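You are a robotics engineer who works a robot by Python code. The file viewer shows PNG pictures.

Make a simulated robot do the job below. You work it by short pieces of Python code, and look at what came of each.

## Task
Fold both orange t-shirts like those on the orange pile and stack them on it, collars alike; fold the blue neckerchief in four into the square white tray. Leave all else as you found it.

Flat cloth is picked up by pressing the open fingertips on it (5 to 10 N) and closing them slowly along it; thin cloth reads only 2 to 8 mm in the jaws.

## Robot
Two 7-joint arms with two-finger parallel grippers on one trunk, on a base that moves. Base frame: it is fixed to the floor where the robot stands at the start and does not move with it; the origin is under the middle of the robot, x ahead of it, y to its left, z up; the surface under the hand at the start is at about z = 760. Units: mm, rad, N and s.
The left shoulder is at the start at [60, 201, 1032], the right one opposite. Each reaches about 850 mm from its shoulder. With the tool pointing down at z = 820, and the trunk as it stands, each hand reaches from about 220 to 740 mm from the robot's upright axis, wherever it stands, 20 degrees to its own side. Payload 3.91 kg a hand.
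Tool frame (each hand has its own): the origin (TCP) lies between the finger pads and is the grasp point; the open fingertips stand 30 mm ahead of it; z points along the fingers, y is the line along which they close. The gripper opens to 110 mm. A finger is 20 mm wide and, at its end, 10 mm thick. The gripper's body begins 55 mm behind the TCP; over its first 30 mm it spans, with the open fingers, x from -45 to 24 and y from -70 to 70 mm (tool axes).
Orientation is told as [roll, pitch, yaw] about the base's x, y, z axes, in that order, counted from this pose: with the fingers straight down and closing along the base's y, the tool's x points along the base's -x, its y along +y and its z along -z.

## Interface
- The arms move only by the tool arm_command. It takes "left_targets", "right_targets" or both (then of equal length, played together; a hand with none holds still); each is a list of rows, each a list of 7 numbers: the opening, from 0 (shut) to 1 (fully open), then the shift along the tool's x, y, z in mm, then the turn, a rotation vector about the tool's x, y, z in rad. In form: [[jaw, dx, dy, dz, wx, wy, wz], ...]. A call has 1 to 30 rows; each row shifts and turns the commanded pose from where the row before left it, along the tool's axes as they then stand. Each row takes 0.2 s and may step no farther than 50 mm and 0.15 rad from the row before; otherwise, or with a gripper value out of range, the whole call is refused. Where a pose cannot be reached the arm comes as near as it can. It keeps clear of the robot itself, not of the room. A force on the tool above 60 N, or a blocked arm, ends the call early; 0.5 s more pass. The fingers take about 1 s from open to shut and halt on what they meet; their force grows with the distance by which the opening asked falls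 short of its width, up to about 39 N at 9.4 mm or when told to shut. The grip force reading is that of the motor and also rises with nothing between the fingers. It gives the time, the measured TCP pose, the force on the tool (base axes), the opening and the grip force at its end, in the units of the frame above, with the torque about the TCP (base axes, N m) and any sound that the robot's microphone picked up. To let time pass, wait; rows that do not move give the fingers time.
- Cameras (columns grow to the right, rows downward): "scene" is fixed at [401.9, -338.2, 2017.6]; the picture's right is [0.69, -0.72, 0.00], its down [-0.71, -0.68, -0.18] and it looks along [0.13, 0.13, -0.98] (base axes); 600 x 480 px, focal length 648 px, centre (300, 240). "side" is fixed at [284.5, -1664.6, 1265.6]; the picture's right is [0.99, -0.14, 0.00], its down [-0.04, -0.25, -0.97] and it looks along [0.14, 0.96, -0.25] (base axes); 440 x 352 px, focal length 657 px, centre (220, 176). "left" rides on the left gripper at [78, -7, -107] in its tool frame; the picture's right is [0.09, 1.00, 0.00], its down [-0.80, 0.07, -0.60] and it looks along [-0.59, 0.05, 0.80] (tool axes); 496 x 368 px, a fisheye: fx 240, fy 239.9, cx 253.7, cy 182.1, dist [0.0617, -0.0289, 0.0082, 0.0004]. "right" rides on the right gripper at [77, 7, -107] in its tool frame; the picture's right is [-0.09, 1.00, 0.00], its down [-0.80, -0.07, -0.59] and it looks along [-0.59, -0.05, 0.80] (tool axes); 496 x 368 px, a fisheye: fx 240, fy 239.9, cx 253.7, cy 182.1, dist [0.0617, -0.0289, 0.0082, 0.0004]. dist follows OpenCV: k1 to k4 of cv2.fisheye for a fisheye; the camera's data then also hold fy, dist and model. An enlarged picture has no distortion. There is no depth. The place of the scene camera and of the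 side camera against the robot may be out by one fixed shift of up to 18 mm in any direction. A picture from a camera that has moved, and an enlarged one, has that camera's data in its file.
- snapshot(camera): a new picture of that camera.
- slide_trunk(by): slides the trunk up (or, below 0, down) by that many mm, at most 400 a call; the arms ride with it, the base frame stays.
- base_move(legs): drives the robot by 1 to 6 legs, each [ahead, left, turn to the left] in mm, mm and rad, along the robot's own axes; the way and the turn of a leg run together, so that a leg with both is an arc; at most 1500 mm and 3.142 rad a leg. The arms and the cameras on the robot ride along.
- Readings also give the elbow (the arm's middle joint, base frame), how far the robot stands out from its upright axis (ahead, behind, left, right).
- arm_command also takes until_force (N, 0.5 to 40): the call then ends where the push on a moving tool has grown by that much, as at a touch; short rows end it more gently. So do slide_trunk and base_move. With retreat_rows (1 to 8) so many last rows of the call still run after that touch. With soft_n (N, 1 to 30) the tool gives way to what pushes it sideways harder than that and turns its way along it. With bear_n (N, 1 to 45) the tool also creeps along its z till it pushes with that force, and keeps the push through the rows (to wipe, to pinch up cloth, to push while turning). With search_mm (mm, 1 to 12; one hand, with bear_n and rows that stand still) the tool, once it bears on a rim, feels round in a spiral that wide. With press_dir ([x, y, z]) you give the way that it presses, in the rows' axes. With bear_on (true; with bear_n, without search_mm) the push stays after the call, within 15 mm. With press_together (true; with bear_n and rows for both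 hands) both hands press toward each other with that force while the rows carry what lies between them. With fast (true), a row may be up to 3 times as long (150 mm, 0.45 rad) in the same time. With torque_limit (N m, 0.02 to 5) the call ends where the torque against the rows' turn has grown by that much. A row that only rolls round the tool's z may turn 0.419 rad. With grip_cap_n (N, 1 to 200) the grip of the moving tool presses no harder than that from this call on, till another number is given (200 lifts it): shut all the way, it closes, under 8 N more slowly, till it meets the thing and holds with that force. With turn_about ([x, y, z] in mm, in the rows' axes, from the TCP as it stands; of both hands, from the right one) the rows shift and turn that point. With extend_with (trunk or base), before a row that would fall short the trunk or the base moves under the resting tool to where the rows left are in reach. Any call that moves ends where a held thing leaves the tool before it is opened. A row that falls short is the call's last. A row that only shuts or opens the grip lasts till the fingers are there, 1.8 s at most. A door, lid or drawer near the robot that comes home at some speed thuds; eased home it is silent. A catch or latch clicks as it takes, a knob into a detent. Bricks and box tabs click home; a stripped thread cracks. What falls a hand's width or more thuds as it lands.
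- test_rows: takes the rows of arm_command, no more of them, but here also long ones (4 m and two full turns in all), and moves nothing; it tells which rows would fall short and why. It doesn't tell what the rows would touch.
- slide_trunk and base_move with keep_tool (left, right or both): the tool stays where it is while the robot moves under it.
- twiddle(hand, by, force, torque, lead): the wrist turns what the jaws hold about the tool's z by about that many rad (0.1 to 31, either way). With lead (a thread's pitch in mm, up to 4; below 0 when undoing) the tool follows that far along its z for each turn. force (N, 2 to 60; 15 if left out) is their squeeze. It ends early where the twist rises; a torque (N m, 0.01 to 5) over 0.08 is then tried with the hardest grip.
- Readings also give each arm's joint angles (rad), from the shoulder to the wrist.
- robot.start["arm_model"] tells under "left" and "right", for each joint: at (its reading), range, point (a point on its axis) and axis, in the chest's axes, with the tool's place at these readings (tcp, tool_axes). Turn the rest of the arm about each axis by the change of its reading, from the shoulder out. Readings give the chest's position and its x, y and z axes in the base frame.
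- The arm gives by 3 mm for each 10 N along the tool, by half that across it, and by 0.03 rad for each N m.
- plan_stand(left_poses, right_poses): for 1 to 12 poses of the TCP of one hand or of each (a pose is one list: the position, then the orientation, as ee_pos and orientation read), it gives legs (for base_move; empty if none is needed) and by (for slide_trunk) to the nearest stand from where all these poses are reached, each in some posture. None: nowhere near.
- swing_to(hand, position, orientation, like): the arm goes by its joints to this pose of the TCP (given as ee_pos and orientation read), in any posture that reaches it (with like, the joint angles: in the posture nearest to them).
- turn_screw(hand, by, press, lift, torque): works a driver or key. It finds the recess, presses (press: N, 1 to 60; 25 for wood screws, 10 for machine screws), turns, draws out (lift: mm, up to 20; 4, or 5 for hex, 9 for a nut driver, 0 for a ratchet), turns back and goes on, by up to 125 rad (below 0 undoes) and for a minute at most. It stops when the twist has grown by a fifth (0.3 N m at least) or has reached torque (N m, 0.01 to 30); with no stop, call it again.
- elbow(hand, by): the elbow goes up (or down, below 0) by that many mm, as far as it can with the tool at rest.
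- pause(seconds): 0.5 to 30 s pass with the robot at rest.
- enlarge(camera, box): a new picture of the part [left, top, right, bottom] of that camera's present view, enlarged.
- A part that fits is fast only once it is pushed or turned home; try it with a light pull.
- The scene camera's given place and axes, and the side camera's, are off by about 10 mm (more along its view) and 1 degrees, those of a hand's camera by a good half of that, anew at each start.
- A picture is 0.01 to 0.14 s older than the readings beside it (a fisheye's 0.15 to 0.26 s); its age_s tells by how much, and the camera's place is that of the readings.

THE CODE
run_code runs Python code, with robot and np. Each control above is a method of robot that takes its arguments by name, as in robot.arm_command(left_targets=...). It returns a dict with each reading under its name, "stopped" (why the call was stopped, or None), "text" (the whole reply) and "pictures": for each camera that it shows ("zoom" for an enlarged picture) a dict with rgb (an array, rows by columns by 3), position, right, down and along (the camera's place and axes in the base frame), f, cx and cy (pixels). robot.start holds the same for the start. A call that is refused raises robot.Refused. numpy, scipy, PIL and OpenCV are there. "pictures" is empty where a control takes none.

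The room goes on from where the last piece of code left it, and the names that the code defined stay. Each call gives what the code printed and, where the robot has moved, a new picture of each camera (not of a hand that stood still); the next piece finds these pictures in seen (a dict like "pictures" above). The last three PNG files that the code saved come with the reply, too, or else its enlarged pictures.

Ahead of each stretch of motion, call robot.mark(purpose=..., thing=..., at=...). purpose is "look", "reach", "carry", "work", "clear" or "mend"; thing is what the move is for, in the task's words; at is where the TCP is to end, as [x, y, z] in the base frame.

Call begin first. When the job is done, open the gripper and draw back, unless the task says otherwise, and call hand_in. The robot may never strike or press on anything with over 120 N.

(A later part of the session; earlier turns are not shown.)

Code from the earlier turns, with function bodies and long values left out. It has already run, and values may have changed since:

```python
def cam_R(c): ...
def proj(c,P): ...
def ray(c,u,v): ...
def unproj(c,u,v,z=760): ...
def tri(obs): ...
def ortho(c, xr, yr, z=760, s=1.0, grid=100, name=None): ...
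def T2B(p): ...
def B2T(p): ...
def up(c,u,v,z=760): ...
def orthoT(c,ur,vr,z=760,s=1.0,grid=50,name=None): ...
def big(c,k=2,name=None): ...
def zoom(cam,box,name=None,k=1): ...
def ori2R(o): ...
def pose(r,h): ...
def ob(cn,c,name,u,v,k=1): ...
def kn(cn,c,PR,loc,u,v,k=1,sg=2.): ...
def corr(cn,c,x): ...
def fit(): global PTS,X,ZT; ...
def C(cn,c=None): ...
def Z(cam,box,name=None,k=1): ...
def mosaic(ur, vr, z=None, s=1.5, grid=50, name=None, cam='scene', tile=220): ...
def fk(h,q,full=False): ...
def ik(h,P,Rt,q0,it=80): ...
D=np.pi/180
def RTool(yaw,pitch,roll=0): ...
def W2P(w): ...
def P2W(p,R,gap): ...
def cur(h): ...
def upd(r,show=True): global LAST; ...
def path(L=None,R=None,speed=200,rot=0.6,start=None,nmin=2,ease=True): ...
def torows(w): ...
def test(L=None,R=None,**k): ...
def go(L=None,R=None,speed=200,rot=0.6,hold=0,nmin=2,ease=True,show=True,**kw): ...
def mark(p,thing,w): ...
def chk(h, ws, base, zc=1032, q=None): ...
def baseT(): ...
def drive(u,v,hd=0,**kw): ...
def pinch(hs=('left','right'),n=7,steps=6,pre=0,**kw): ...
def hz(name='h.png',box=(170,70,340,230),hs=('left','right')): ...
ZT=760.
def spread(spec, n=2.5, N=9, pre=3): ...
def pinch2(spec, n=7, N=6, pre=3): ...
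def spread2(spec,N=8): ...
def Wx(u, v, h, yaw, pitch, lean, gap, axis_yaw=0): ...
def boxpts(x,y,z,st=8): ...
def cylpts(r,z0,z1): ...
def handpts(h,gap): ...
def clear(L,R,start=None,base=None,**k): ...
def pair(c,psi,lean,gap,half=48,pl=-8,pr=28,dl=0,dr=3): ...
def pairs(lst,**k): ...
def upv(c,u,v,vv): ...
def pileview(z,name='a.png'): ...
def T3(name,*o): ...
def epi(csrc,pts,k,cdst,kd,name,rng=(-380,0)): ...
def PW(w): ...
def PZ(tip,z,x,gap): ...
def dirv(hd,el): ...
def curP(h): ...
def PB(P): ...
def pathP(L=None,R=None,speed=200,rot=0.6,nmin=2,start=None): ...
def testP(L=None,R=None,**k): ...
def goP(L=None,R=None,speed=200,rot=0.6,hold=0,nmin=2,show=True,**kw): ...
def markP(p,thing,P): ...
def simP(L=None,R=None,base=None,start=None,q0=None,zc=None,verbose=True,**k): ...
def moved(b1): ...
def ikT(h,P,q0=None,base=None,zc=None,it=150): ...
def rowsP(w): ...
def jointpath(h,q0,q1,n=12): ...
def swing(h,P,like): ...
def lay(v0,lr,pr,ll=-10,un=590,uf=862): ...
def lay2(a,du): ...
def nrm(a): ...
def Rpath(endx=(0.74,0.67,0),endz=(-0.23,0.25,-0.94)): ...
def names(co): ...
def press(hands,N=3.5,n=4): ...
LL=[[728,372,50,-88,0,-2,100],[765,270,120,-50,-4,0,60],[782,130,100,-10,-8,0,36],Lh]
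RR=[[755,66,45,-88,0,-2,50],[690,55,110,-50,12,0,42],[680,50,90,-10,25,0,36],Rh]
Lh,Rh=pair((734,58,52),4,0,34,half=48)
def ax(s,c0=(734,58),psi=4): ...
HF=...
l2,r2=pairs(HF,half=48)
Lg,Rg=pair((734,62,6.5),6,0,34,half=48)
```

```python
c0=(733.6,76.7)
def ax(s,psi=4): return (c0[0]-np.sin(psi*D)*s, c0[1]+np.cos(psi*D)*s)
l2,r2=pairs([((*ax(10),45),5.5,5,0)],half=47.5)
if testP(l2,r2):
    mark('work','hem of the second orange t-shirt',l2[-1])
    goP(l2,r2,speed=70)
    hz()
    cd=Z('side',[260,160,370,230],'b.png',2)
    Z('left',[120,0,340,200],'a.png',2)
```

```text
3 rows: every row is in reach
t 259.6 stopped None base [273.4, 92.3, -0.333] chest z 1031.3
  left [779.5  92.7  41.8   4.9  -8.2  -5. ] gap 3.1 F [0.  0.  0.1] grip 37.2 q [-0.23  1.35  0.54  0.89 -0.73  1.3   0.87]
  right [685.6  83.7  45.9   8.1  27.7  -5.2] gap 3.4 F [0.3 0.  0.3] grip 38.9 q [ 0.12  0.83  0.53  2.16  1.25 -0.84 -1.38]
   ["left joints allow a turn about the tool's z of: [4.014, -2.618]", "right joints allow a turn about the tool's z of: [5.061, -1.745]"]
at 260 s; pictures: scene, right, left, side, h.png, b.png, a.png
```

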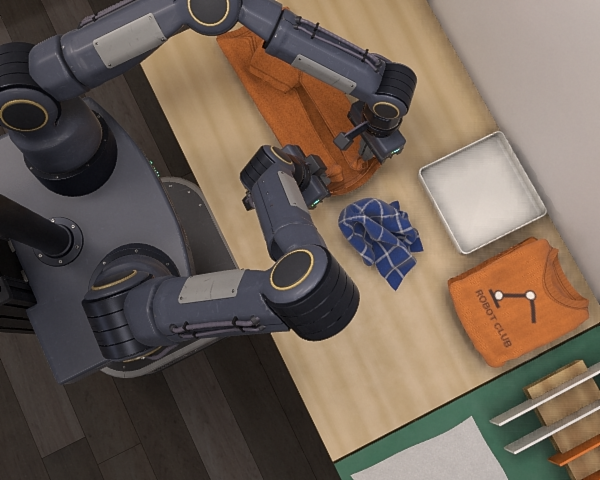

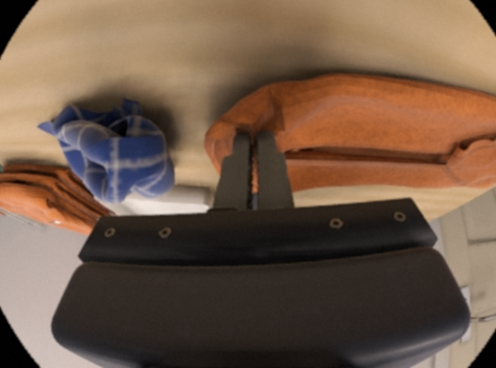

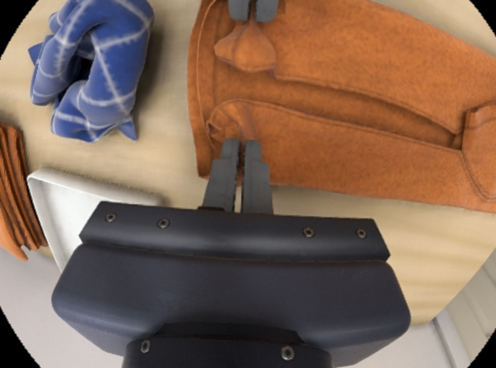

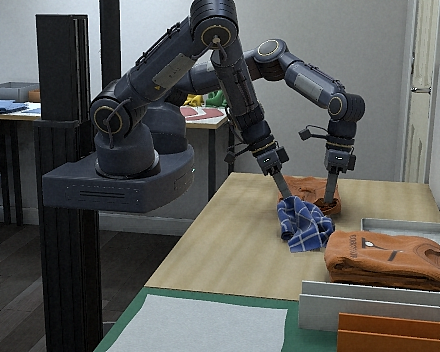

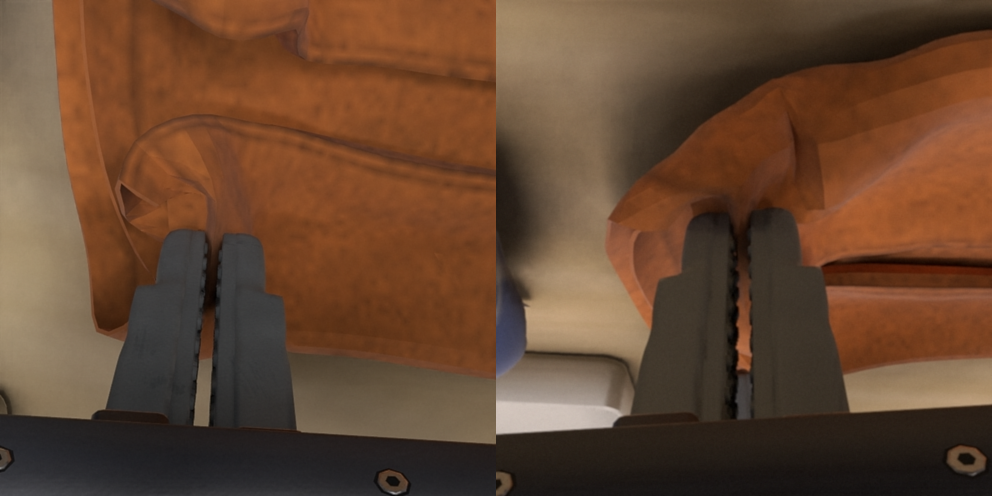

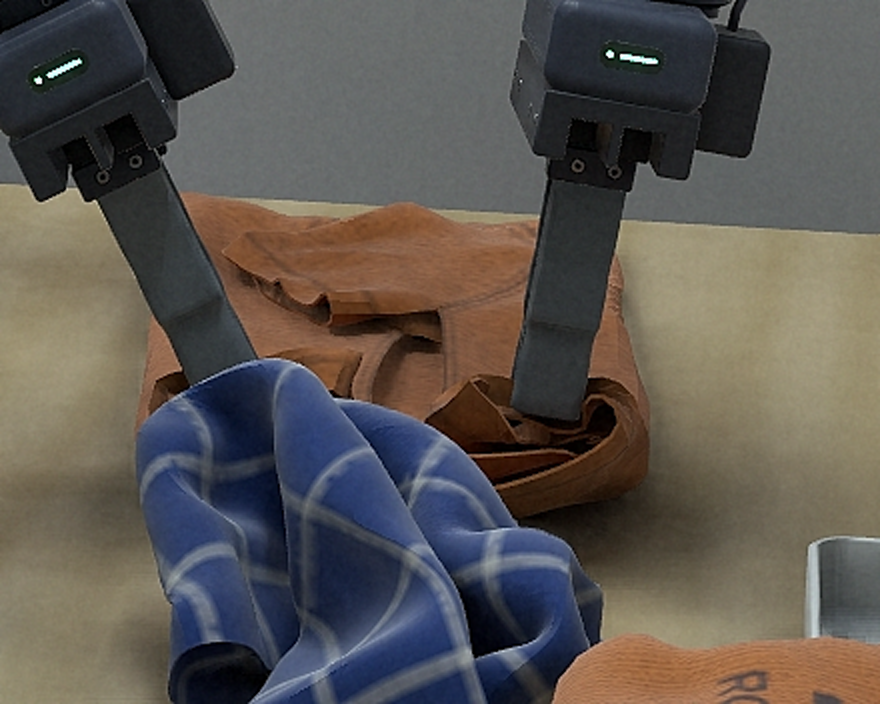

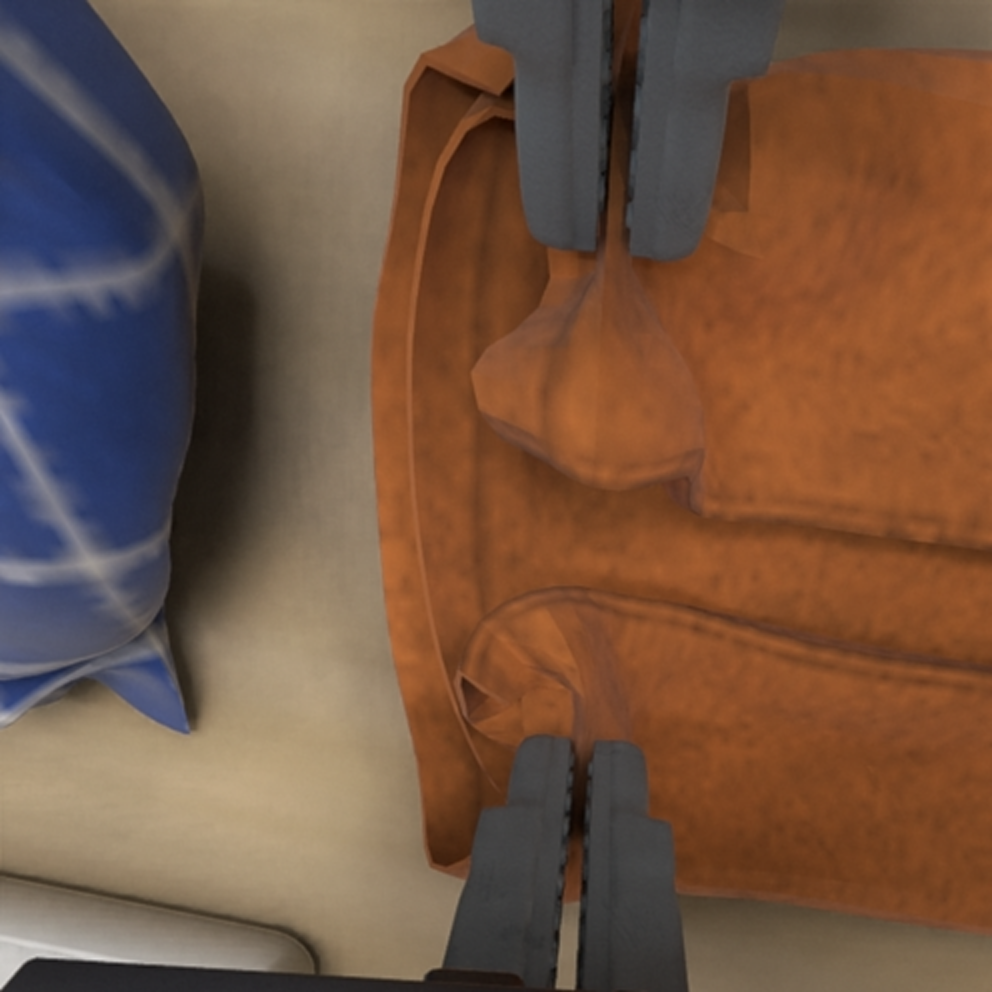

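```python
HF=[((*ax(35),85),5,10,0),((*ax(95),132),4.5,19,0),((*ax(172),150),4,29,0),((*ax(248),112),4,38,0),((*ax(292),46),4,42,0)]
l2,r2=pairs(HF,half=49)
simP(l2,r2)
if testP(l2,r2):
    mark('work','hem of the second orange t-shirt',l2[-1])
    goP(l2,r2,speed=150)
    mosaic((600,880),(150,510),z=785,s=2.4,name='m.png')
    hz()
    cd=Z('side',[260,150,370,220],'b.png',2)
```

```text
hands 28 arms 35 errL 0 errR 0 low 56 maxu 864 qL [ 0.76  1.15  0.87  1.28 -0.46  1.17  0.04] qR [-0.85  1.61  0.46  0.91  1.74 -1.7  -1.85]
11 rows: every row is in reach
t 263.8 stopped None base [273.4, 92.3, -0.333] chest z 1031.0
  left [763.3 372.7  45.3  -1.8  -5.6 -42.3] gap 3.1 F [-0.2 -0.2  0.3] grip 37.1 q [ 0.76  1.15  0.88  1.28 -0.47  1.17  0.05]
  right [663.7 364.1  47.4  23.9  20.3 -45.9] gap 3.4 F [-0.2  0.3 -0.2] grip 39.0 q [-0.84  1.6   0.46  0.96  1.74 -1.7  -1.83]
   ["left joints allow a turn about the tool's z of: [3.316, -3.665]", "right joints allow a turn about the tool's z of: [4.887, -1.047]"]
at 264 s; pictures: scene, right, left, side, m.png, h.png, b.png
```

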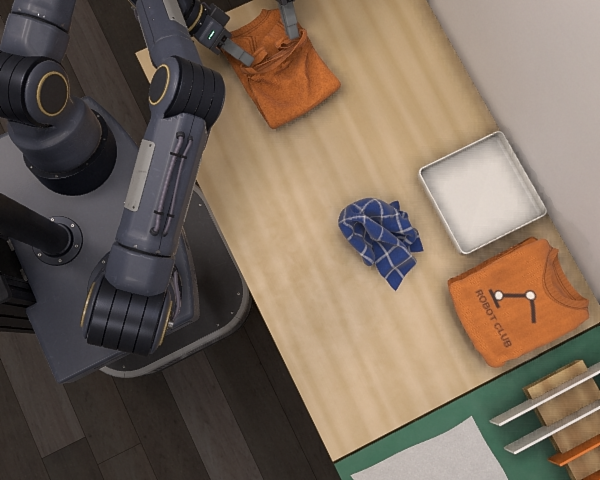

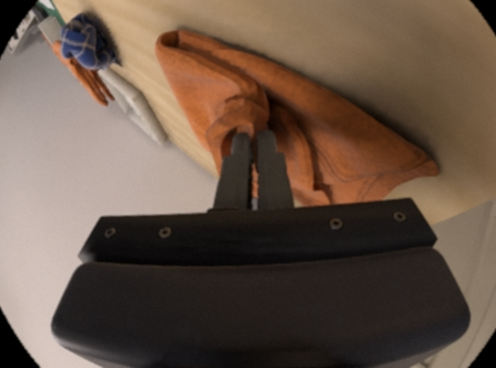

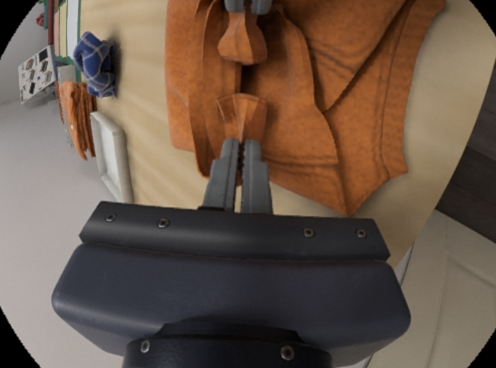

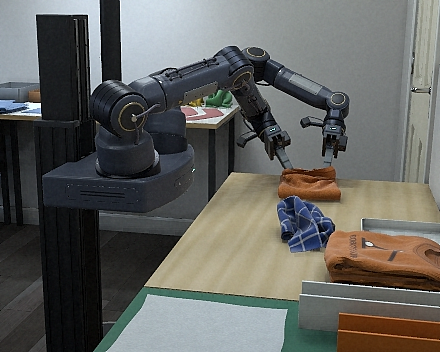

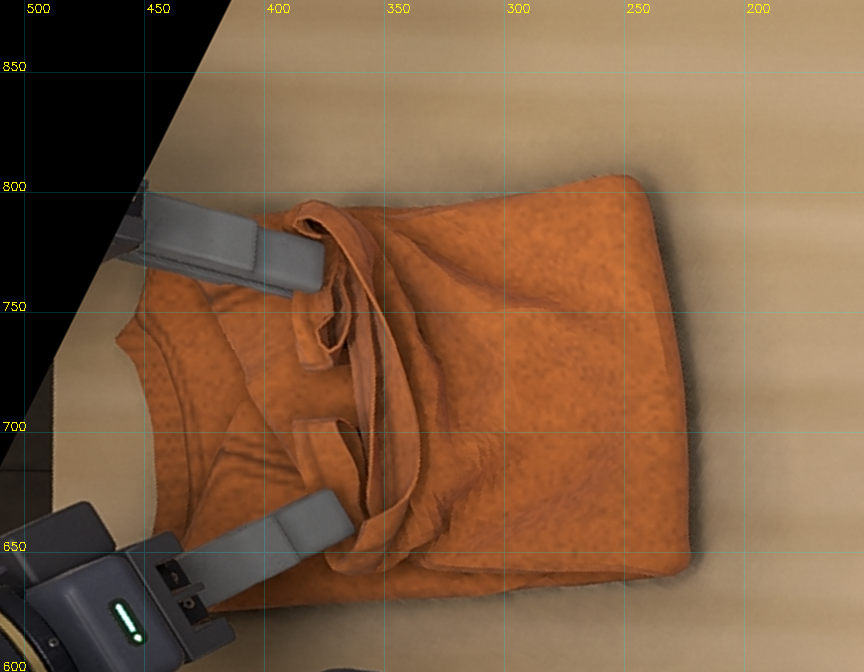

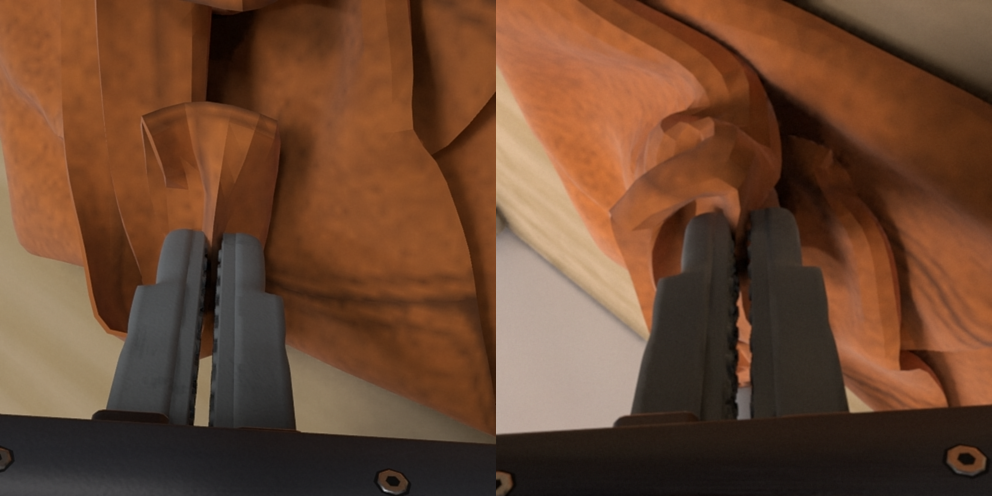

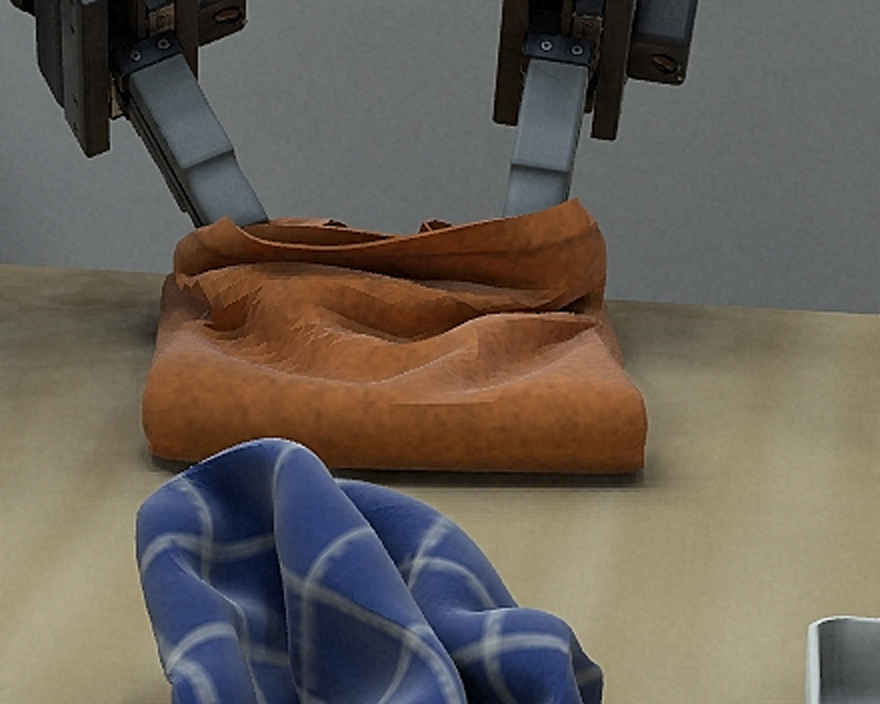

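```python
l2,r2=pairs([((*ax(330),42),2,42,0)],half=50)
simP(l2,r2)
if testP(l2,r2):
    mark('work','hem of the second orange t-shirt',l2[-1])
    goP(l2,r2,speed=50)
    mosaic((600,880),(150,510),z=785,s=2.4,name='m.png')
    cd=Z('side',[260,150,370,220],'b.png',2)
```

```text
hands 33 arms 14 errL 0 errR 0 low 52 maxu 841 qL [ 0.8   1.16  0.88  1.2  -0.47  1.27 -0.04] qR [-0.96  1.76  0.47  0.57  1.75 -1.77 -1.98]
3 rows: every row is in reach
t 266.3 stopped None base [273.4, 92.3, -0.333] chest z 1031.0
  left [759.9 405.7  42.6  -3.2  -5.8 -42.3] gap 3.1 F [-0.   0.1  0.1] grip 36.3 q [ 0.79  1.15  0.88  1.22 -0.46  1.25 -0.03]
  right [661.2 403.8  45.7  21.5  20.5 -45.8] gap 3.4 F [ 0.4 -0.2 -0.4] grip 39.6 q [-0.94  1.73  0.47  0.63  1.75 -1.77 -1.95]
   ["left joints allow a turn about the tool's z of: [3.316, -3.665]", "right joints allow a turn about the tool's z of: [4.887, -1.047]"]
at 266 s; pictures: scene, right, left, side, m.png, b.png
```

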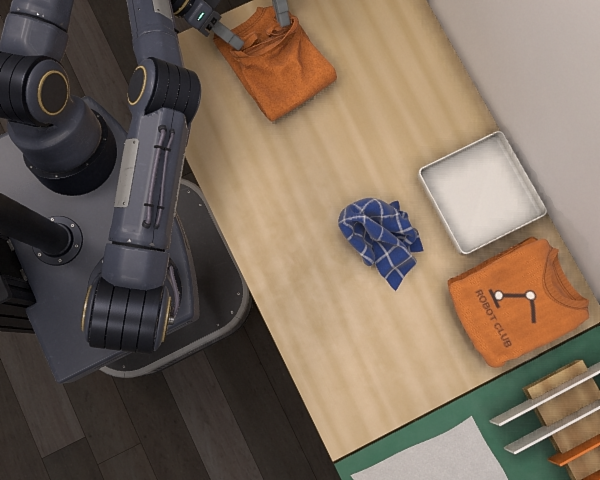

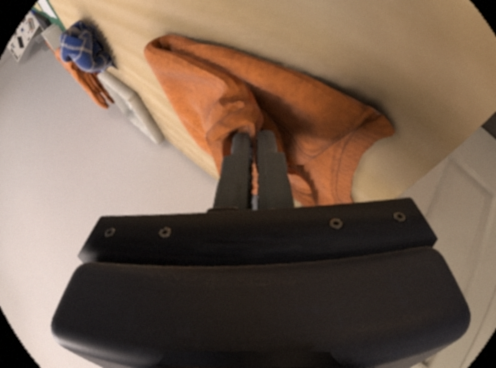

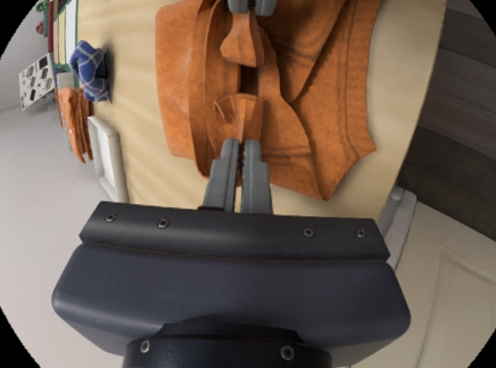

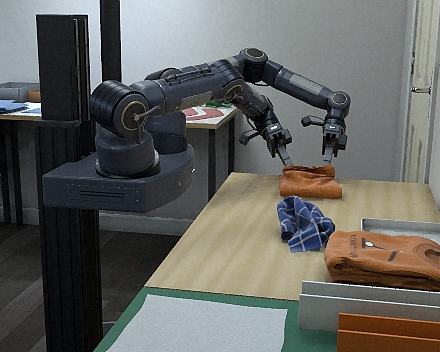

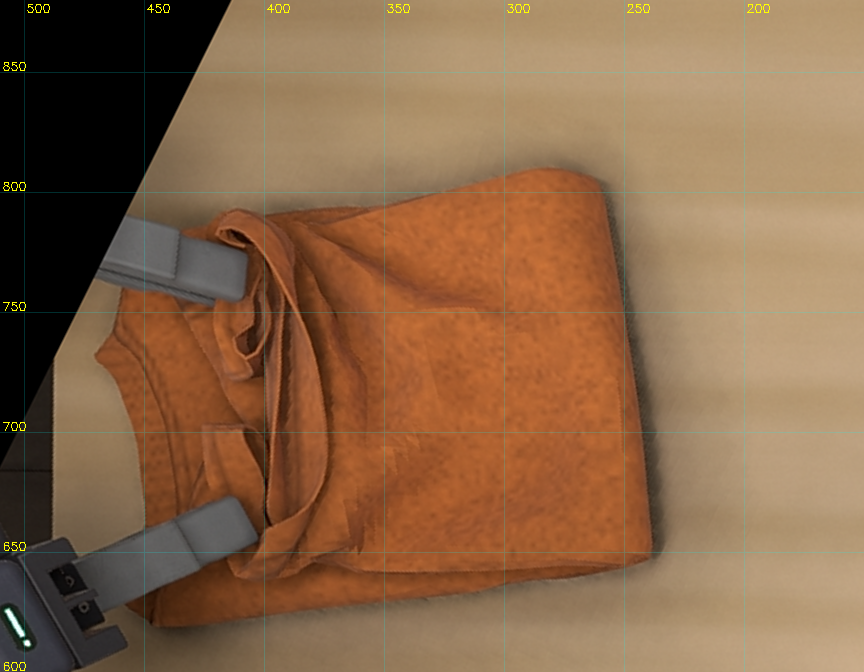

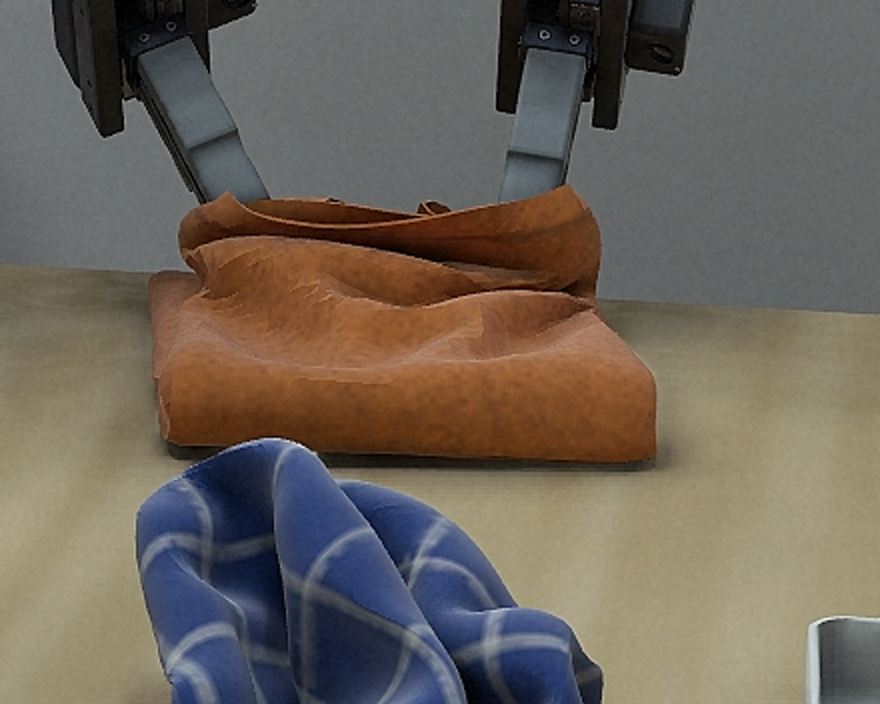

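```python
c1=(699,405)
l2,r2=pairs([((*c1,40),5,42,0)],half=50)
l3,r3=pairs([((c1[0],c1[1]+2,43),5,42,20)],half=50)
l4,r4=pairs([((c1[0]-2,c1[1]+22,68),5,38,22),((c1[0]+3,c1[1]-15,120),6,15,10)],half=50)
simP(l2+l3+l4,r2+r3+r4)
if testP(l2+l3+l4,r2+r3+r4):
    mark('work','hem of the second orange t-shirt',l2[-1])
    goP(l2,r2,speed=40,show=False)
    mark('clear','hem of the second orange t-shirt',l4[-1])
    goP(l3,r3,hold=2,show=False)
    goP(l4,r4,speed=110)
    mosaic((600,880),(150,510),z=785,s=2.4,name='m.png')
    cd=Z('side',[260,150,370,220],'b.png',2)
    hz()
```

```text
hands 31 arms 14 errL 0 errR 0 low 50 maxu 839 qL [ 0.53  0.85  0.74  1.37 -0.63  1.28  0.4 ] qR [-0.7   1.27  0.63  1.3   1.77 -1.42 -1.61]
7 rows: every row is in reach
t 271.0 stopped None base [273.4, 92.3, -0.333] chest z 1030.6
  left [752.6 395.7 120.5   3.8  -7.4 -15.3] gap 9.5 F [-0.   0.1  0.1] grip 0.0 q [ 0.52  0.84  0.74  1.38 -0.62  1.27  0.41]
  right [652.  384.3 122.7  13.5  27.2 -16.6] gap 10.2 F [ 0.6  0.  -0.3] grip 0.1 q [-0.68  1.25  0.64  1.33  1.76 -1.42 -1.59]
   ["left joints allow a turn about the tool's z of: [3.665, -3.491]", "right joints allow a turn about the tool's z of: [4.712, -1.396]"]
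at 271 s; pictures: scene, right, left, side, m.png, b.png, h.png
```

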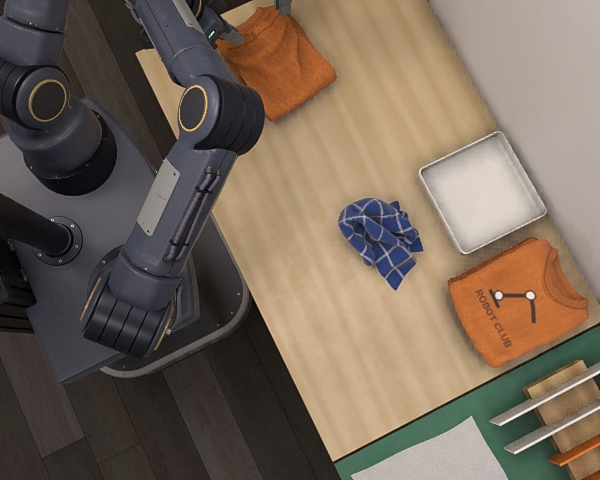

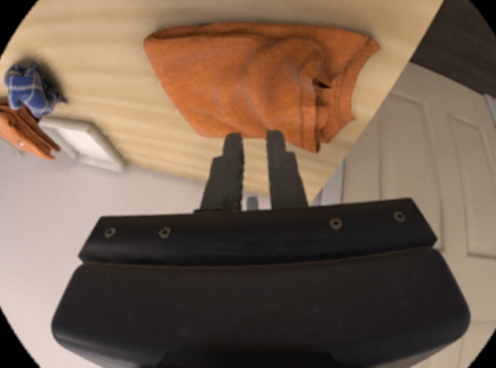

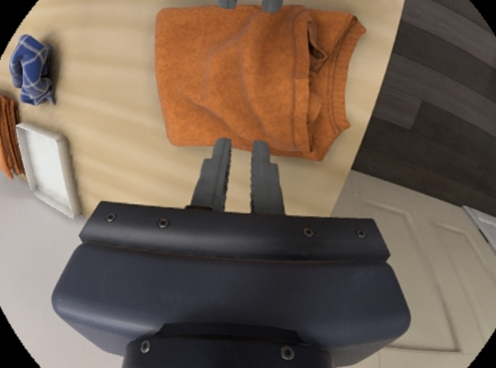

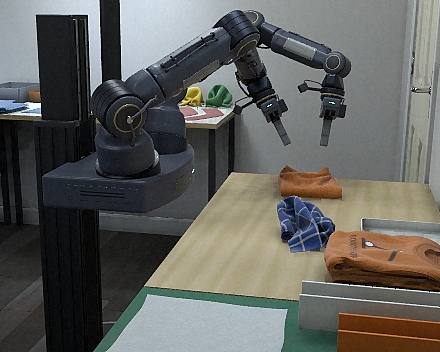

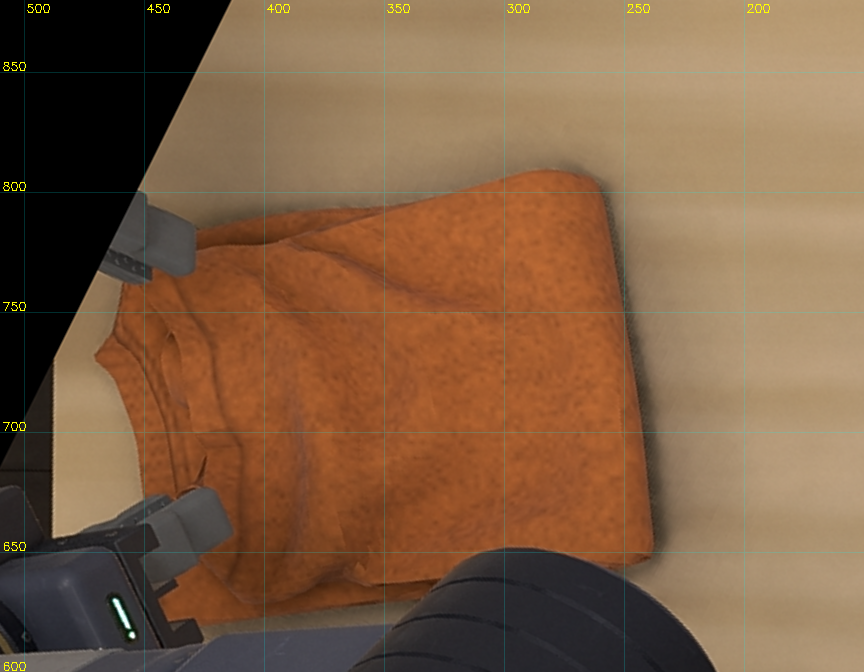

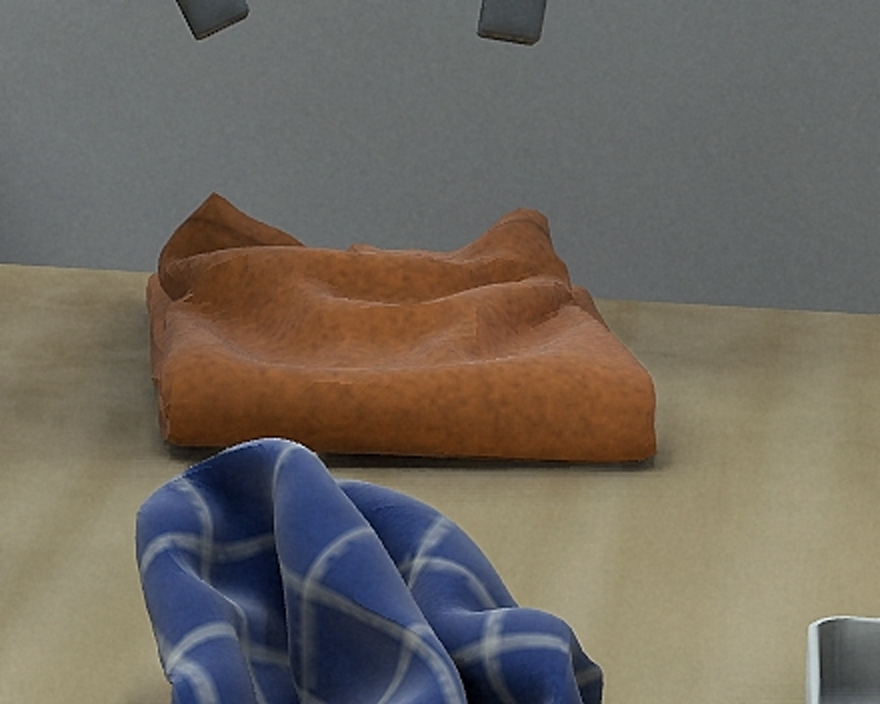

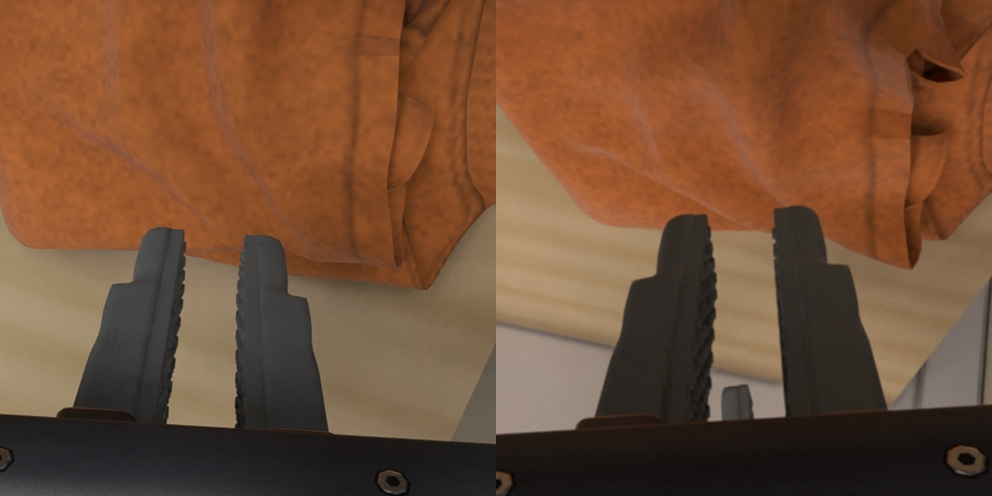

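```python
l2,r2=pairs([((706,345,70),7,-2,0),((707,338,16),7,-5,0)],half=48)
simP(l2,r2)
if testP(l2,r2):
    mark('work','hem of the second orange t-shirt',l2[-1])
    goP(l2,r2,speed=110,show=False)
    press(['left','right'],N=4,n=5)
    hz()
```

```text
hands 29 arms 38 errL 0 errR 0 low 81 maxu 843 qL [ 0.21  1.07  0.49  1.36 -0.9   1.21  0.77] qR [-0.4   1.24  0.56  1.73  1.38 -0.93 -1.16]
5 rows: every row is in reach
t 274.5 stopped None base [273.4, 92.3, -0.333] chest z 1030.6
  left [752.8 343.8  13.3   7.8  -8.2   5.3] gap 0.0 F [ 0.9 -0.   3.1] grip 30.2 q [ 0.2   1.07  0.49  1.37 -0.9   1.21  0.78]
  right [660.7 331.9  15.4   4.3  27.8   5.5] gap 0.0 F [ 0.6 -0.4  1.2] grip 30.4 q [-0.38  1.24  0.57  1.74  1.36 -0.94 -1.16]
   ["left joints allow a turn about the tool's z of: [3.84, -3.142]", "right joints allow a turn about the tool's z of: [4.712, -1.745]"]
at 275 s; pictures: scene, right, left, side, h.png
```

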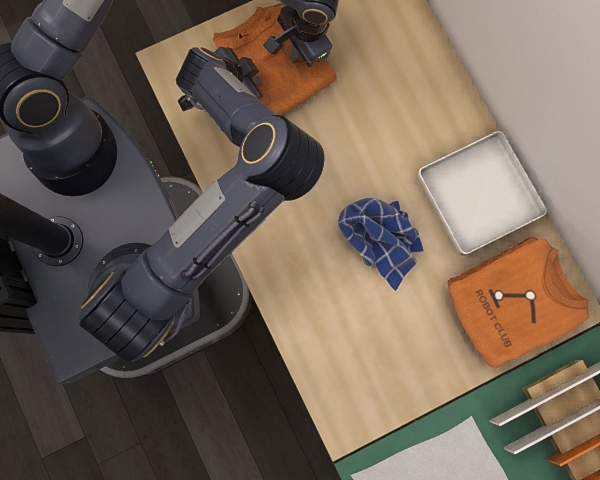

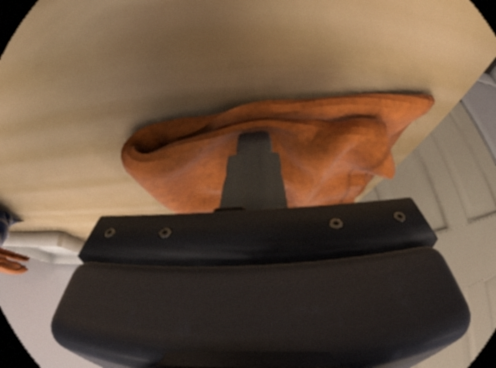

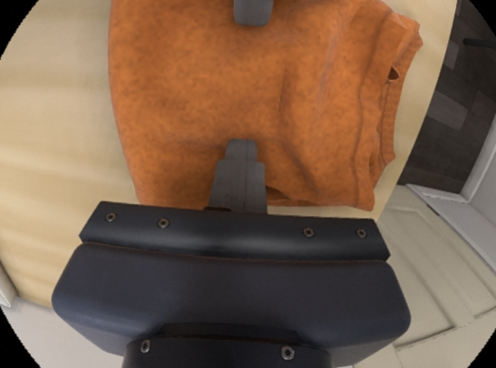

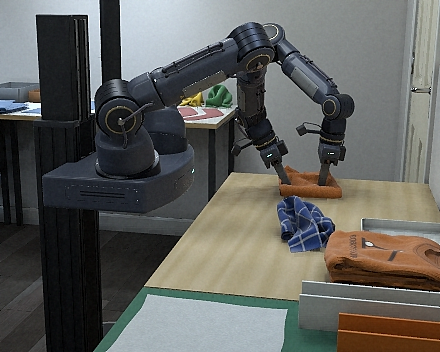

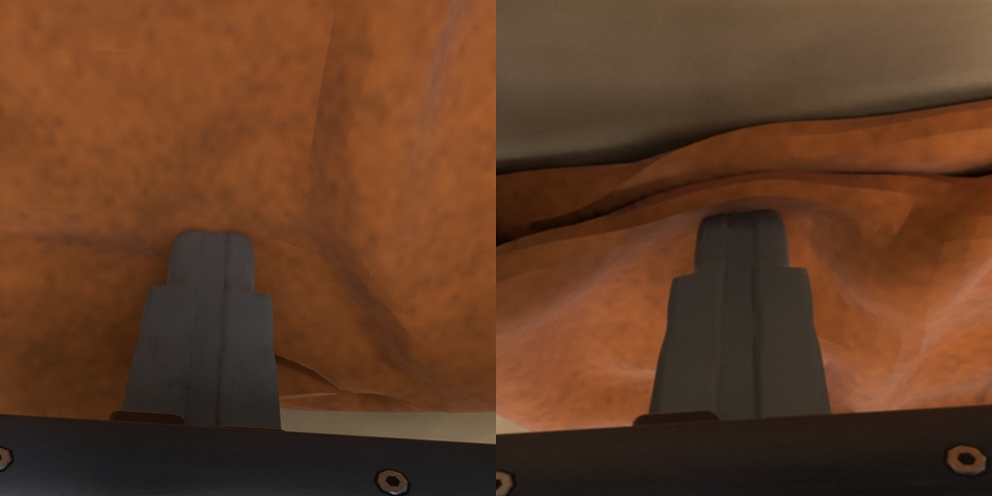

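```python
press(['left','right'],N=4,n=3)
spread2({'left':(108,1),'right':(108,1)})
cd=Z('side',[260,150,370,220],'b.png',2)
Z('left',[150,0,450,230],'a.png',2)
```

```text
t 275.6 stopped None base [273.4, 92.3, -0.333] chest z 1030.6
  left [753.3 343.8  12.8   7.8  -8.1   5.3] gap 0.0 F [0.4 0.3 3.8] grip 30.1 q [ 0.2   1.07  0.49  1.36 -0.9   1.21  0.78]
  right [661.5 332.3  14.    4.3  27.8   5.5] gap 0.0 F [0.2 0.2 2.3] grip 30.2 q [-0.38  1.25  0.56  1.74  1.36 -0.93 -1.16]
   ["left joints allow a turn about the tool's z of: [3.84, -3.142]", "right joints allow a turn about the tool's z of: [4.712, -1.745]"]
t 278.4 stopped None base [273.4, 92.3, -0.333] chest z 1030.5
  left [746.  397.1  17.3   7.7  -8.2   4.8] gap 108.1 F [ 0.1 -1.   2.5] grip 0.6 q [ 0.3   1.    0.48  1.41 -0.89  1.18  0.69]
  right [655.2 386.3  17.9   4.4  28.    5.3] gap 108.5 F [ 0.3 -1.2  2.6] grip 0.6 q [-0.49  1.33  0.59  1.58  1.44 -0.98 -1.21]
   ["left joints allow a turn about the tool's z of: [3.84, -3.316]", "right joints allow a turn about the tool's z of: [4.538, -1.745]"]
at 279 s; pictures: scene, right, left, side, b.png, a.png
```

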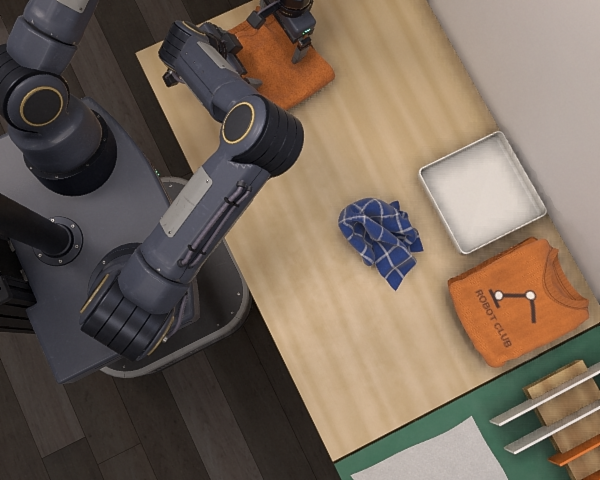

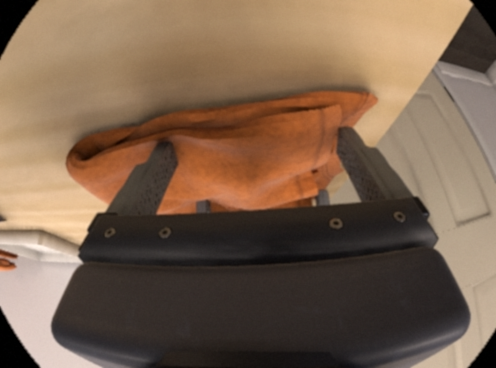

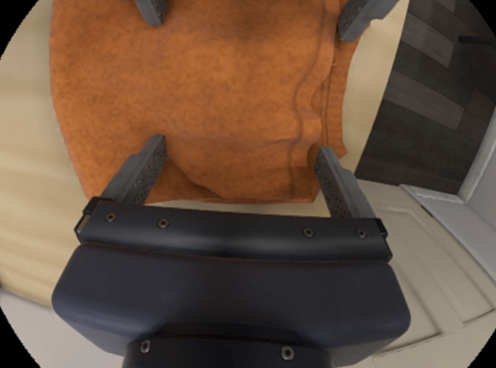

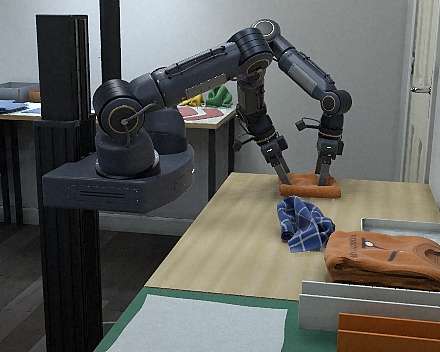

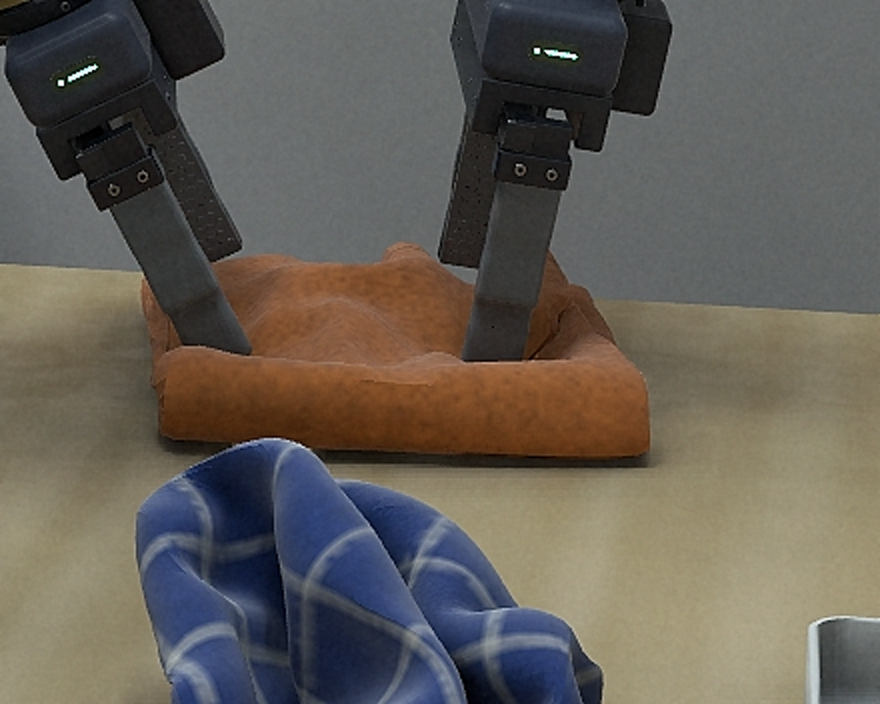

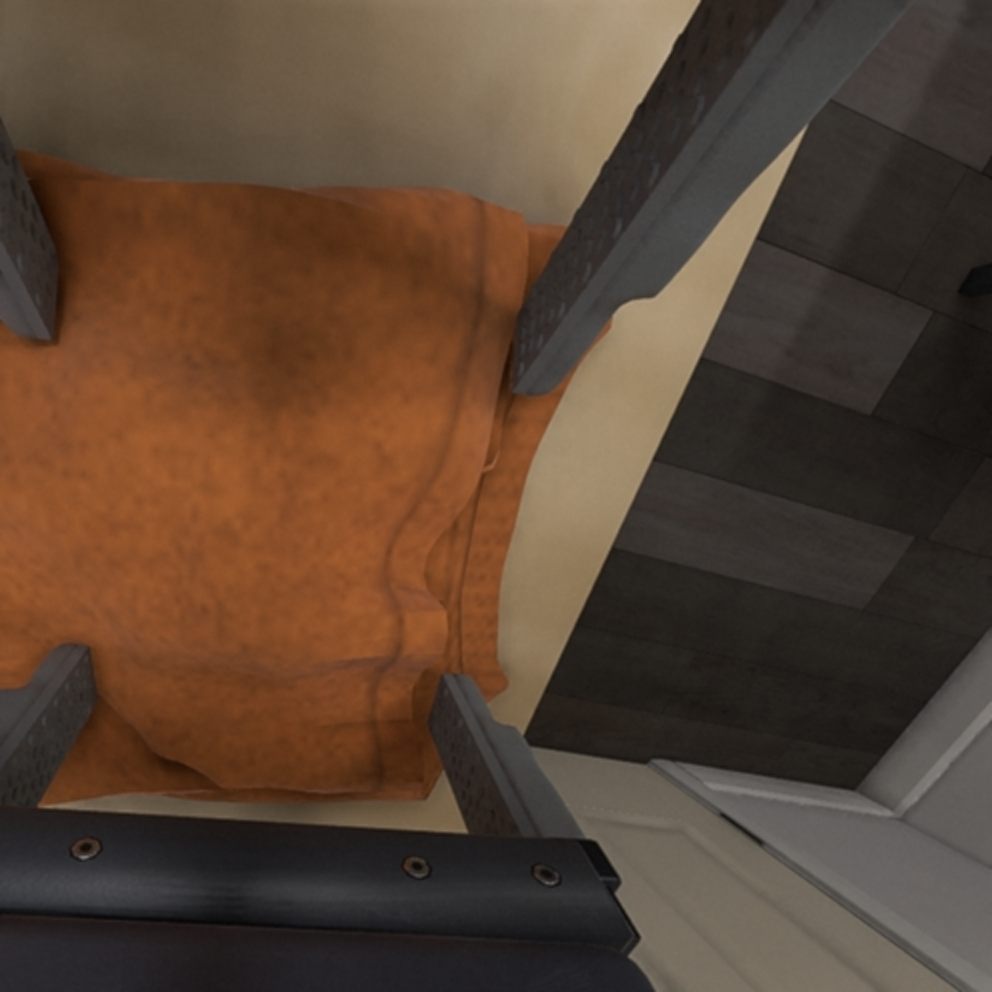

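```python
l2,r2=pairs([((700,390,52),7,-5,100),((714,320,75),7,-6,60),((722,270,58),7,-7,43)],half=48)
simP(l2,r2)
if testP(l2,r2):
    mark('reach','fold edge of the second orange t-shirt',l2[-1])
    goP(l2,r2,speed=150)
    mosaic((580,860),(200,510),z=775,s=2.4,name='m.png')
    cl=Z('left',[130,0,400,220],None); cr=Z('right',[150,30,420,210],None)
    orthoT(cl,(690,830),(220,360),ZT+15,5,10,'a.png')
    orthoT(cr,(610,750),(210,350),ZT+15,5,10,'b.png')
```

```text
hands 27 arms 74 errL 0 errR 0 low 80 maxu 860 qL [ 0.03  1.11  0.5   1.21 -0.85  1.35  0.83] qR [-0.21  1.04  0.61  1.91  1.4  -0.86 -1.24]
6 rows: every row is in reach
t 280.8 stopped None base [273.4, 92.3, -0.333] chest z 1031.8
  left [769.8 275.4  56.2   8.1  -8.2   7.3] gap 42.5 F [-0.1  0.2  0.2] grip 0.1 q [ 0.02  1.11  0.51  1.2  -0.86  1.36  0.85]
  right [674.8 264.2  59.9   3.5  27.6   8.1] gap 42.8 F [ 0.4 -0.1  0.6] grip 0.0 q [-0.2   1.03  0.61  1.92  1.38 -0.86 -1.24]
   ["left joints allow a turn about the tool's z of: [4.014, -2.967]", "right joints allow a turn about the tool's z of: [4.887, -1.745]"]
at 281 s; pictures: scene, right, left, side, m.png, a.png, b.png
```

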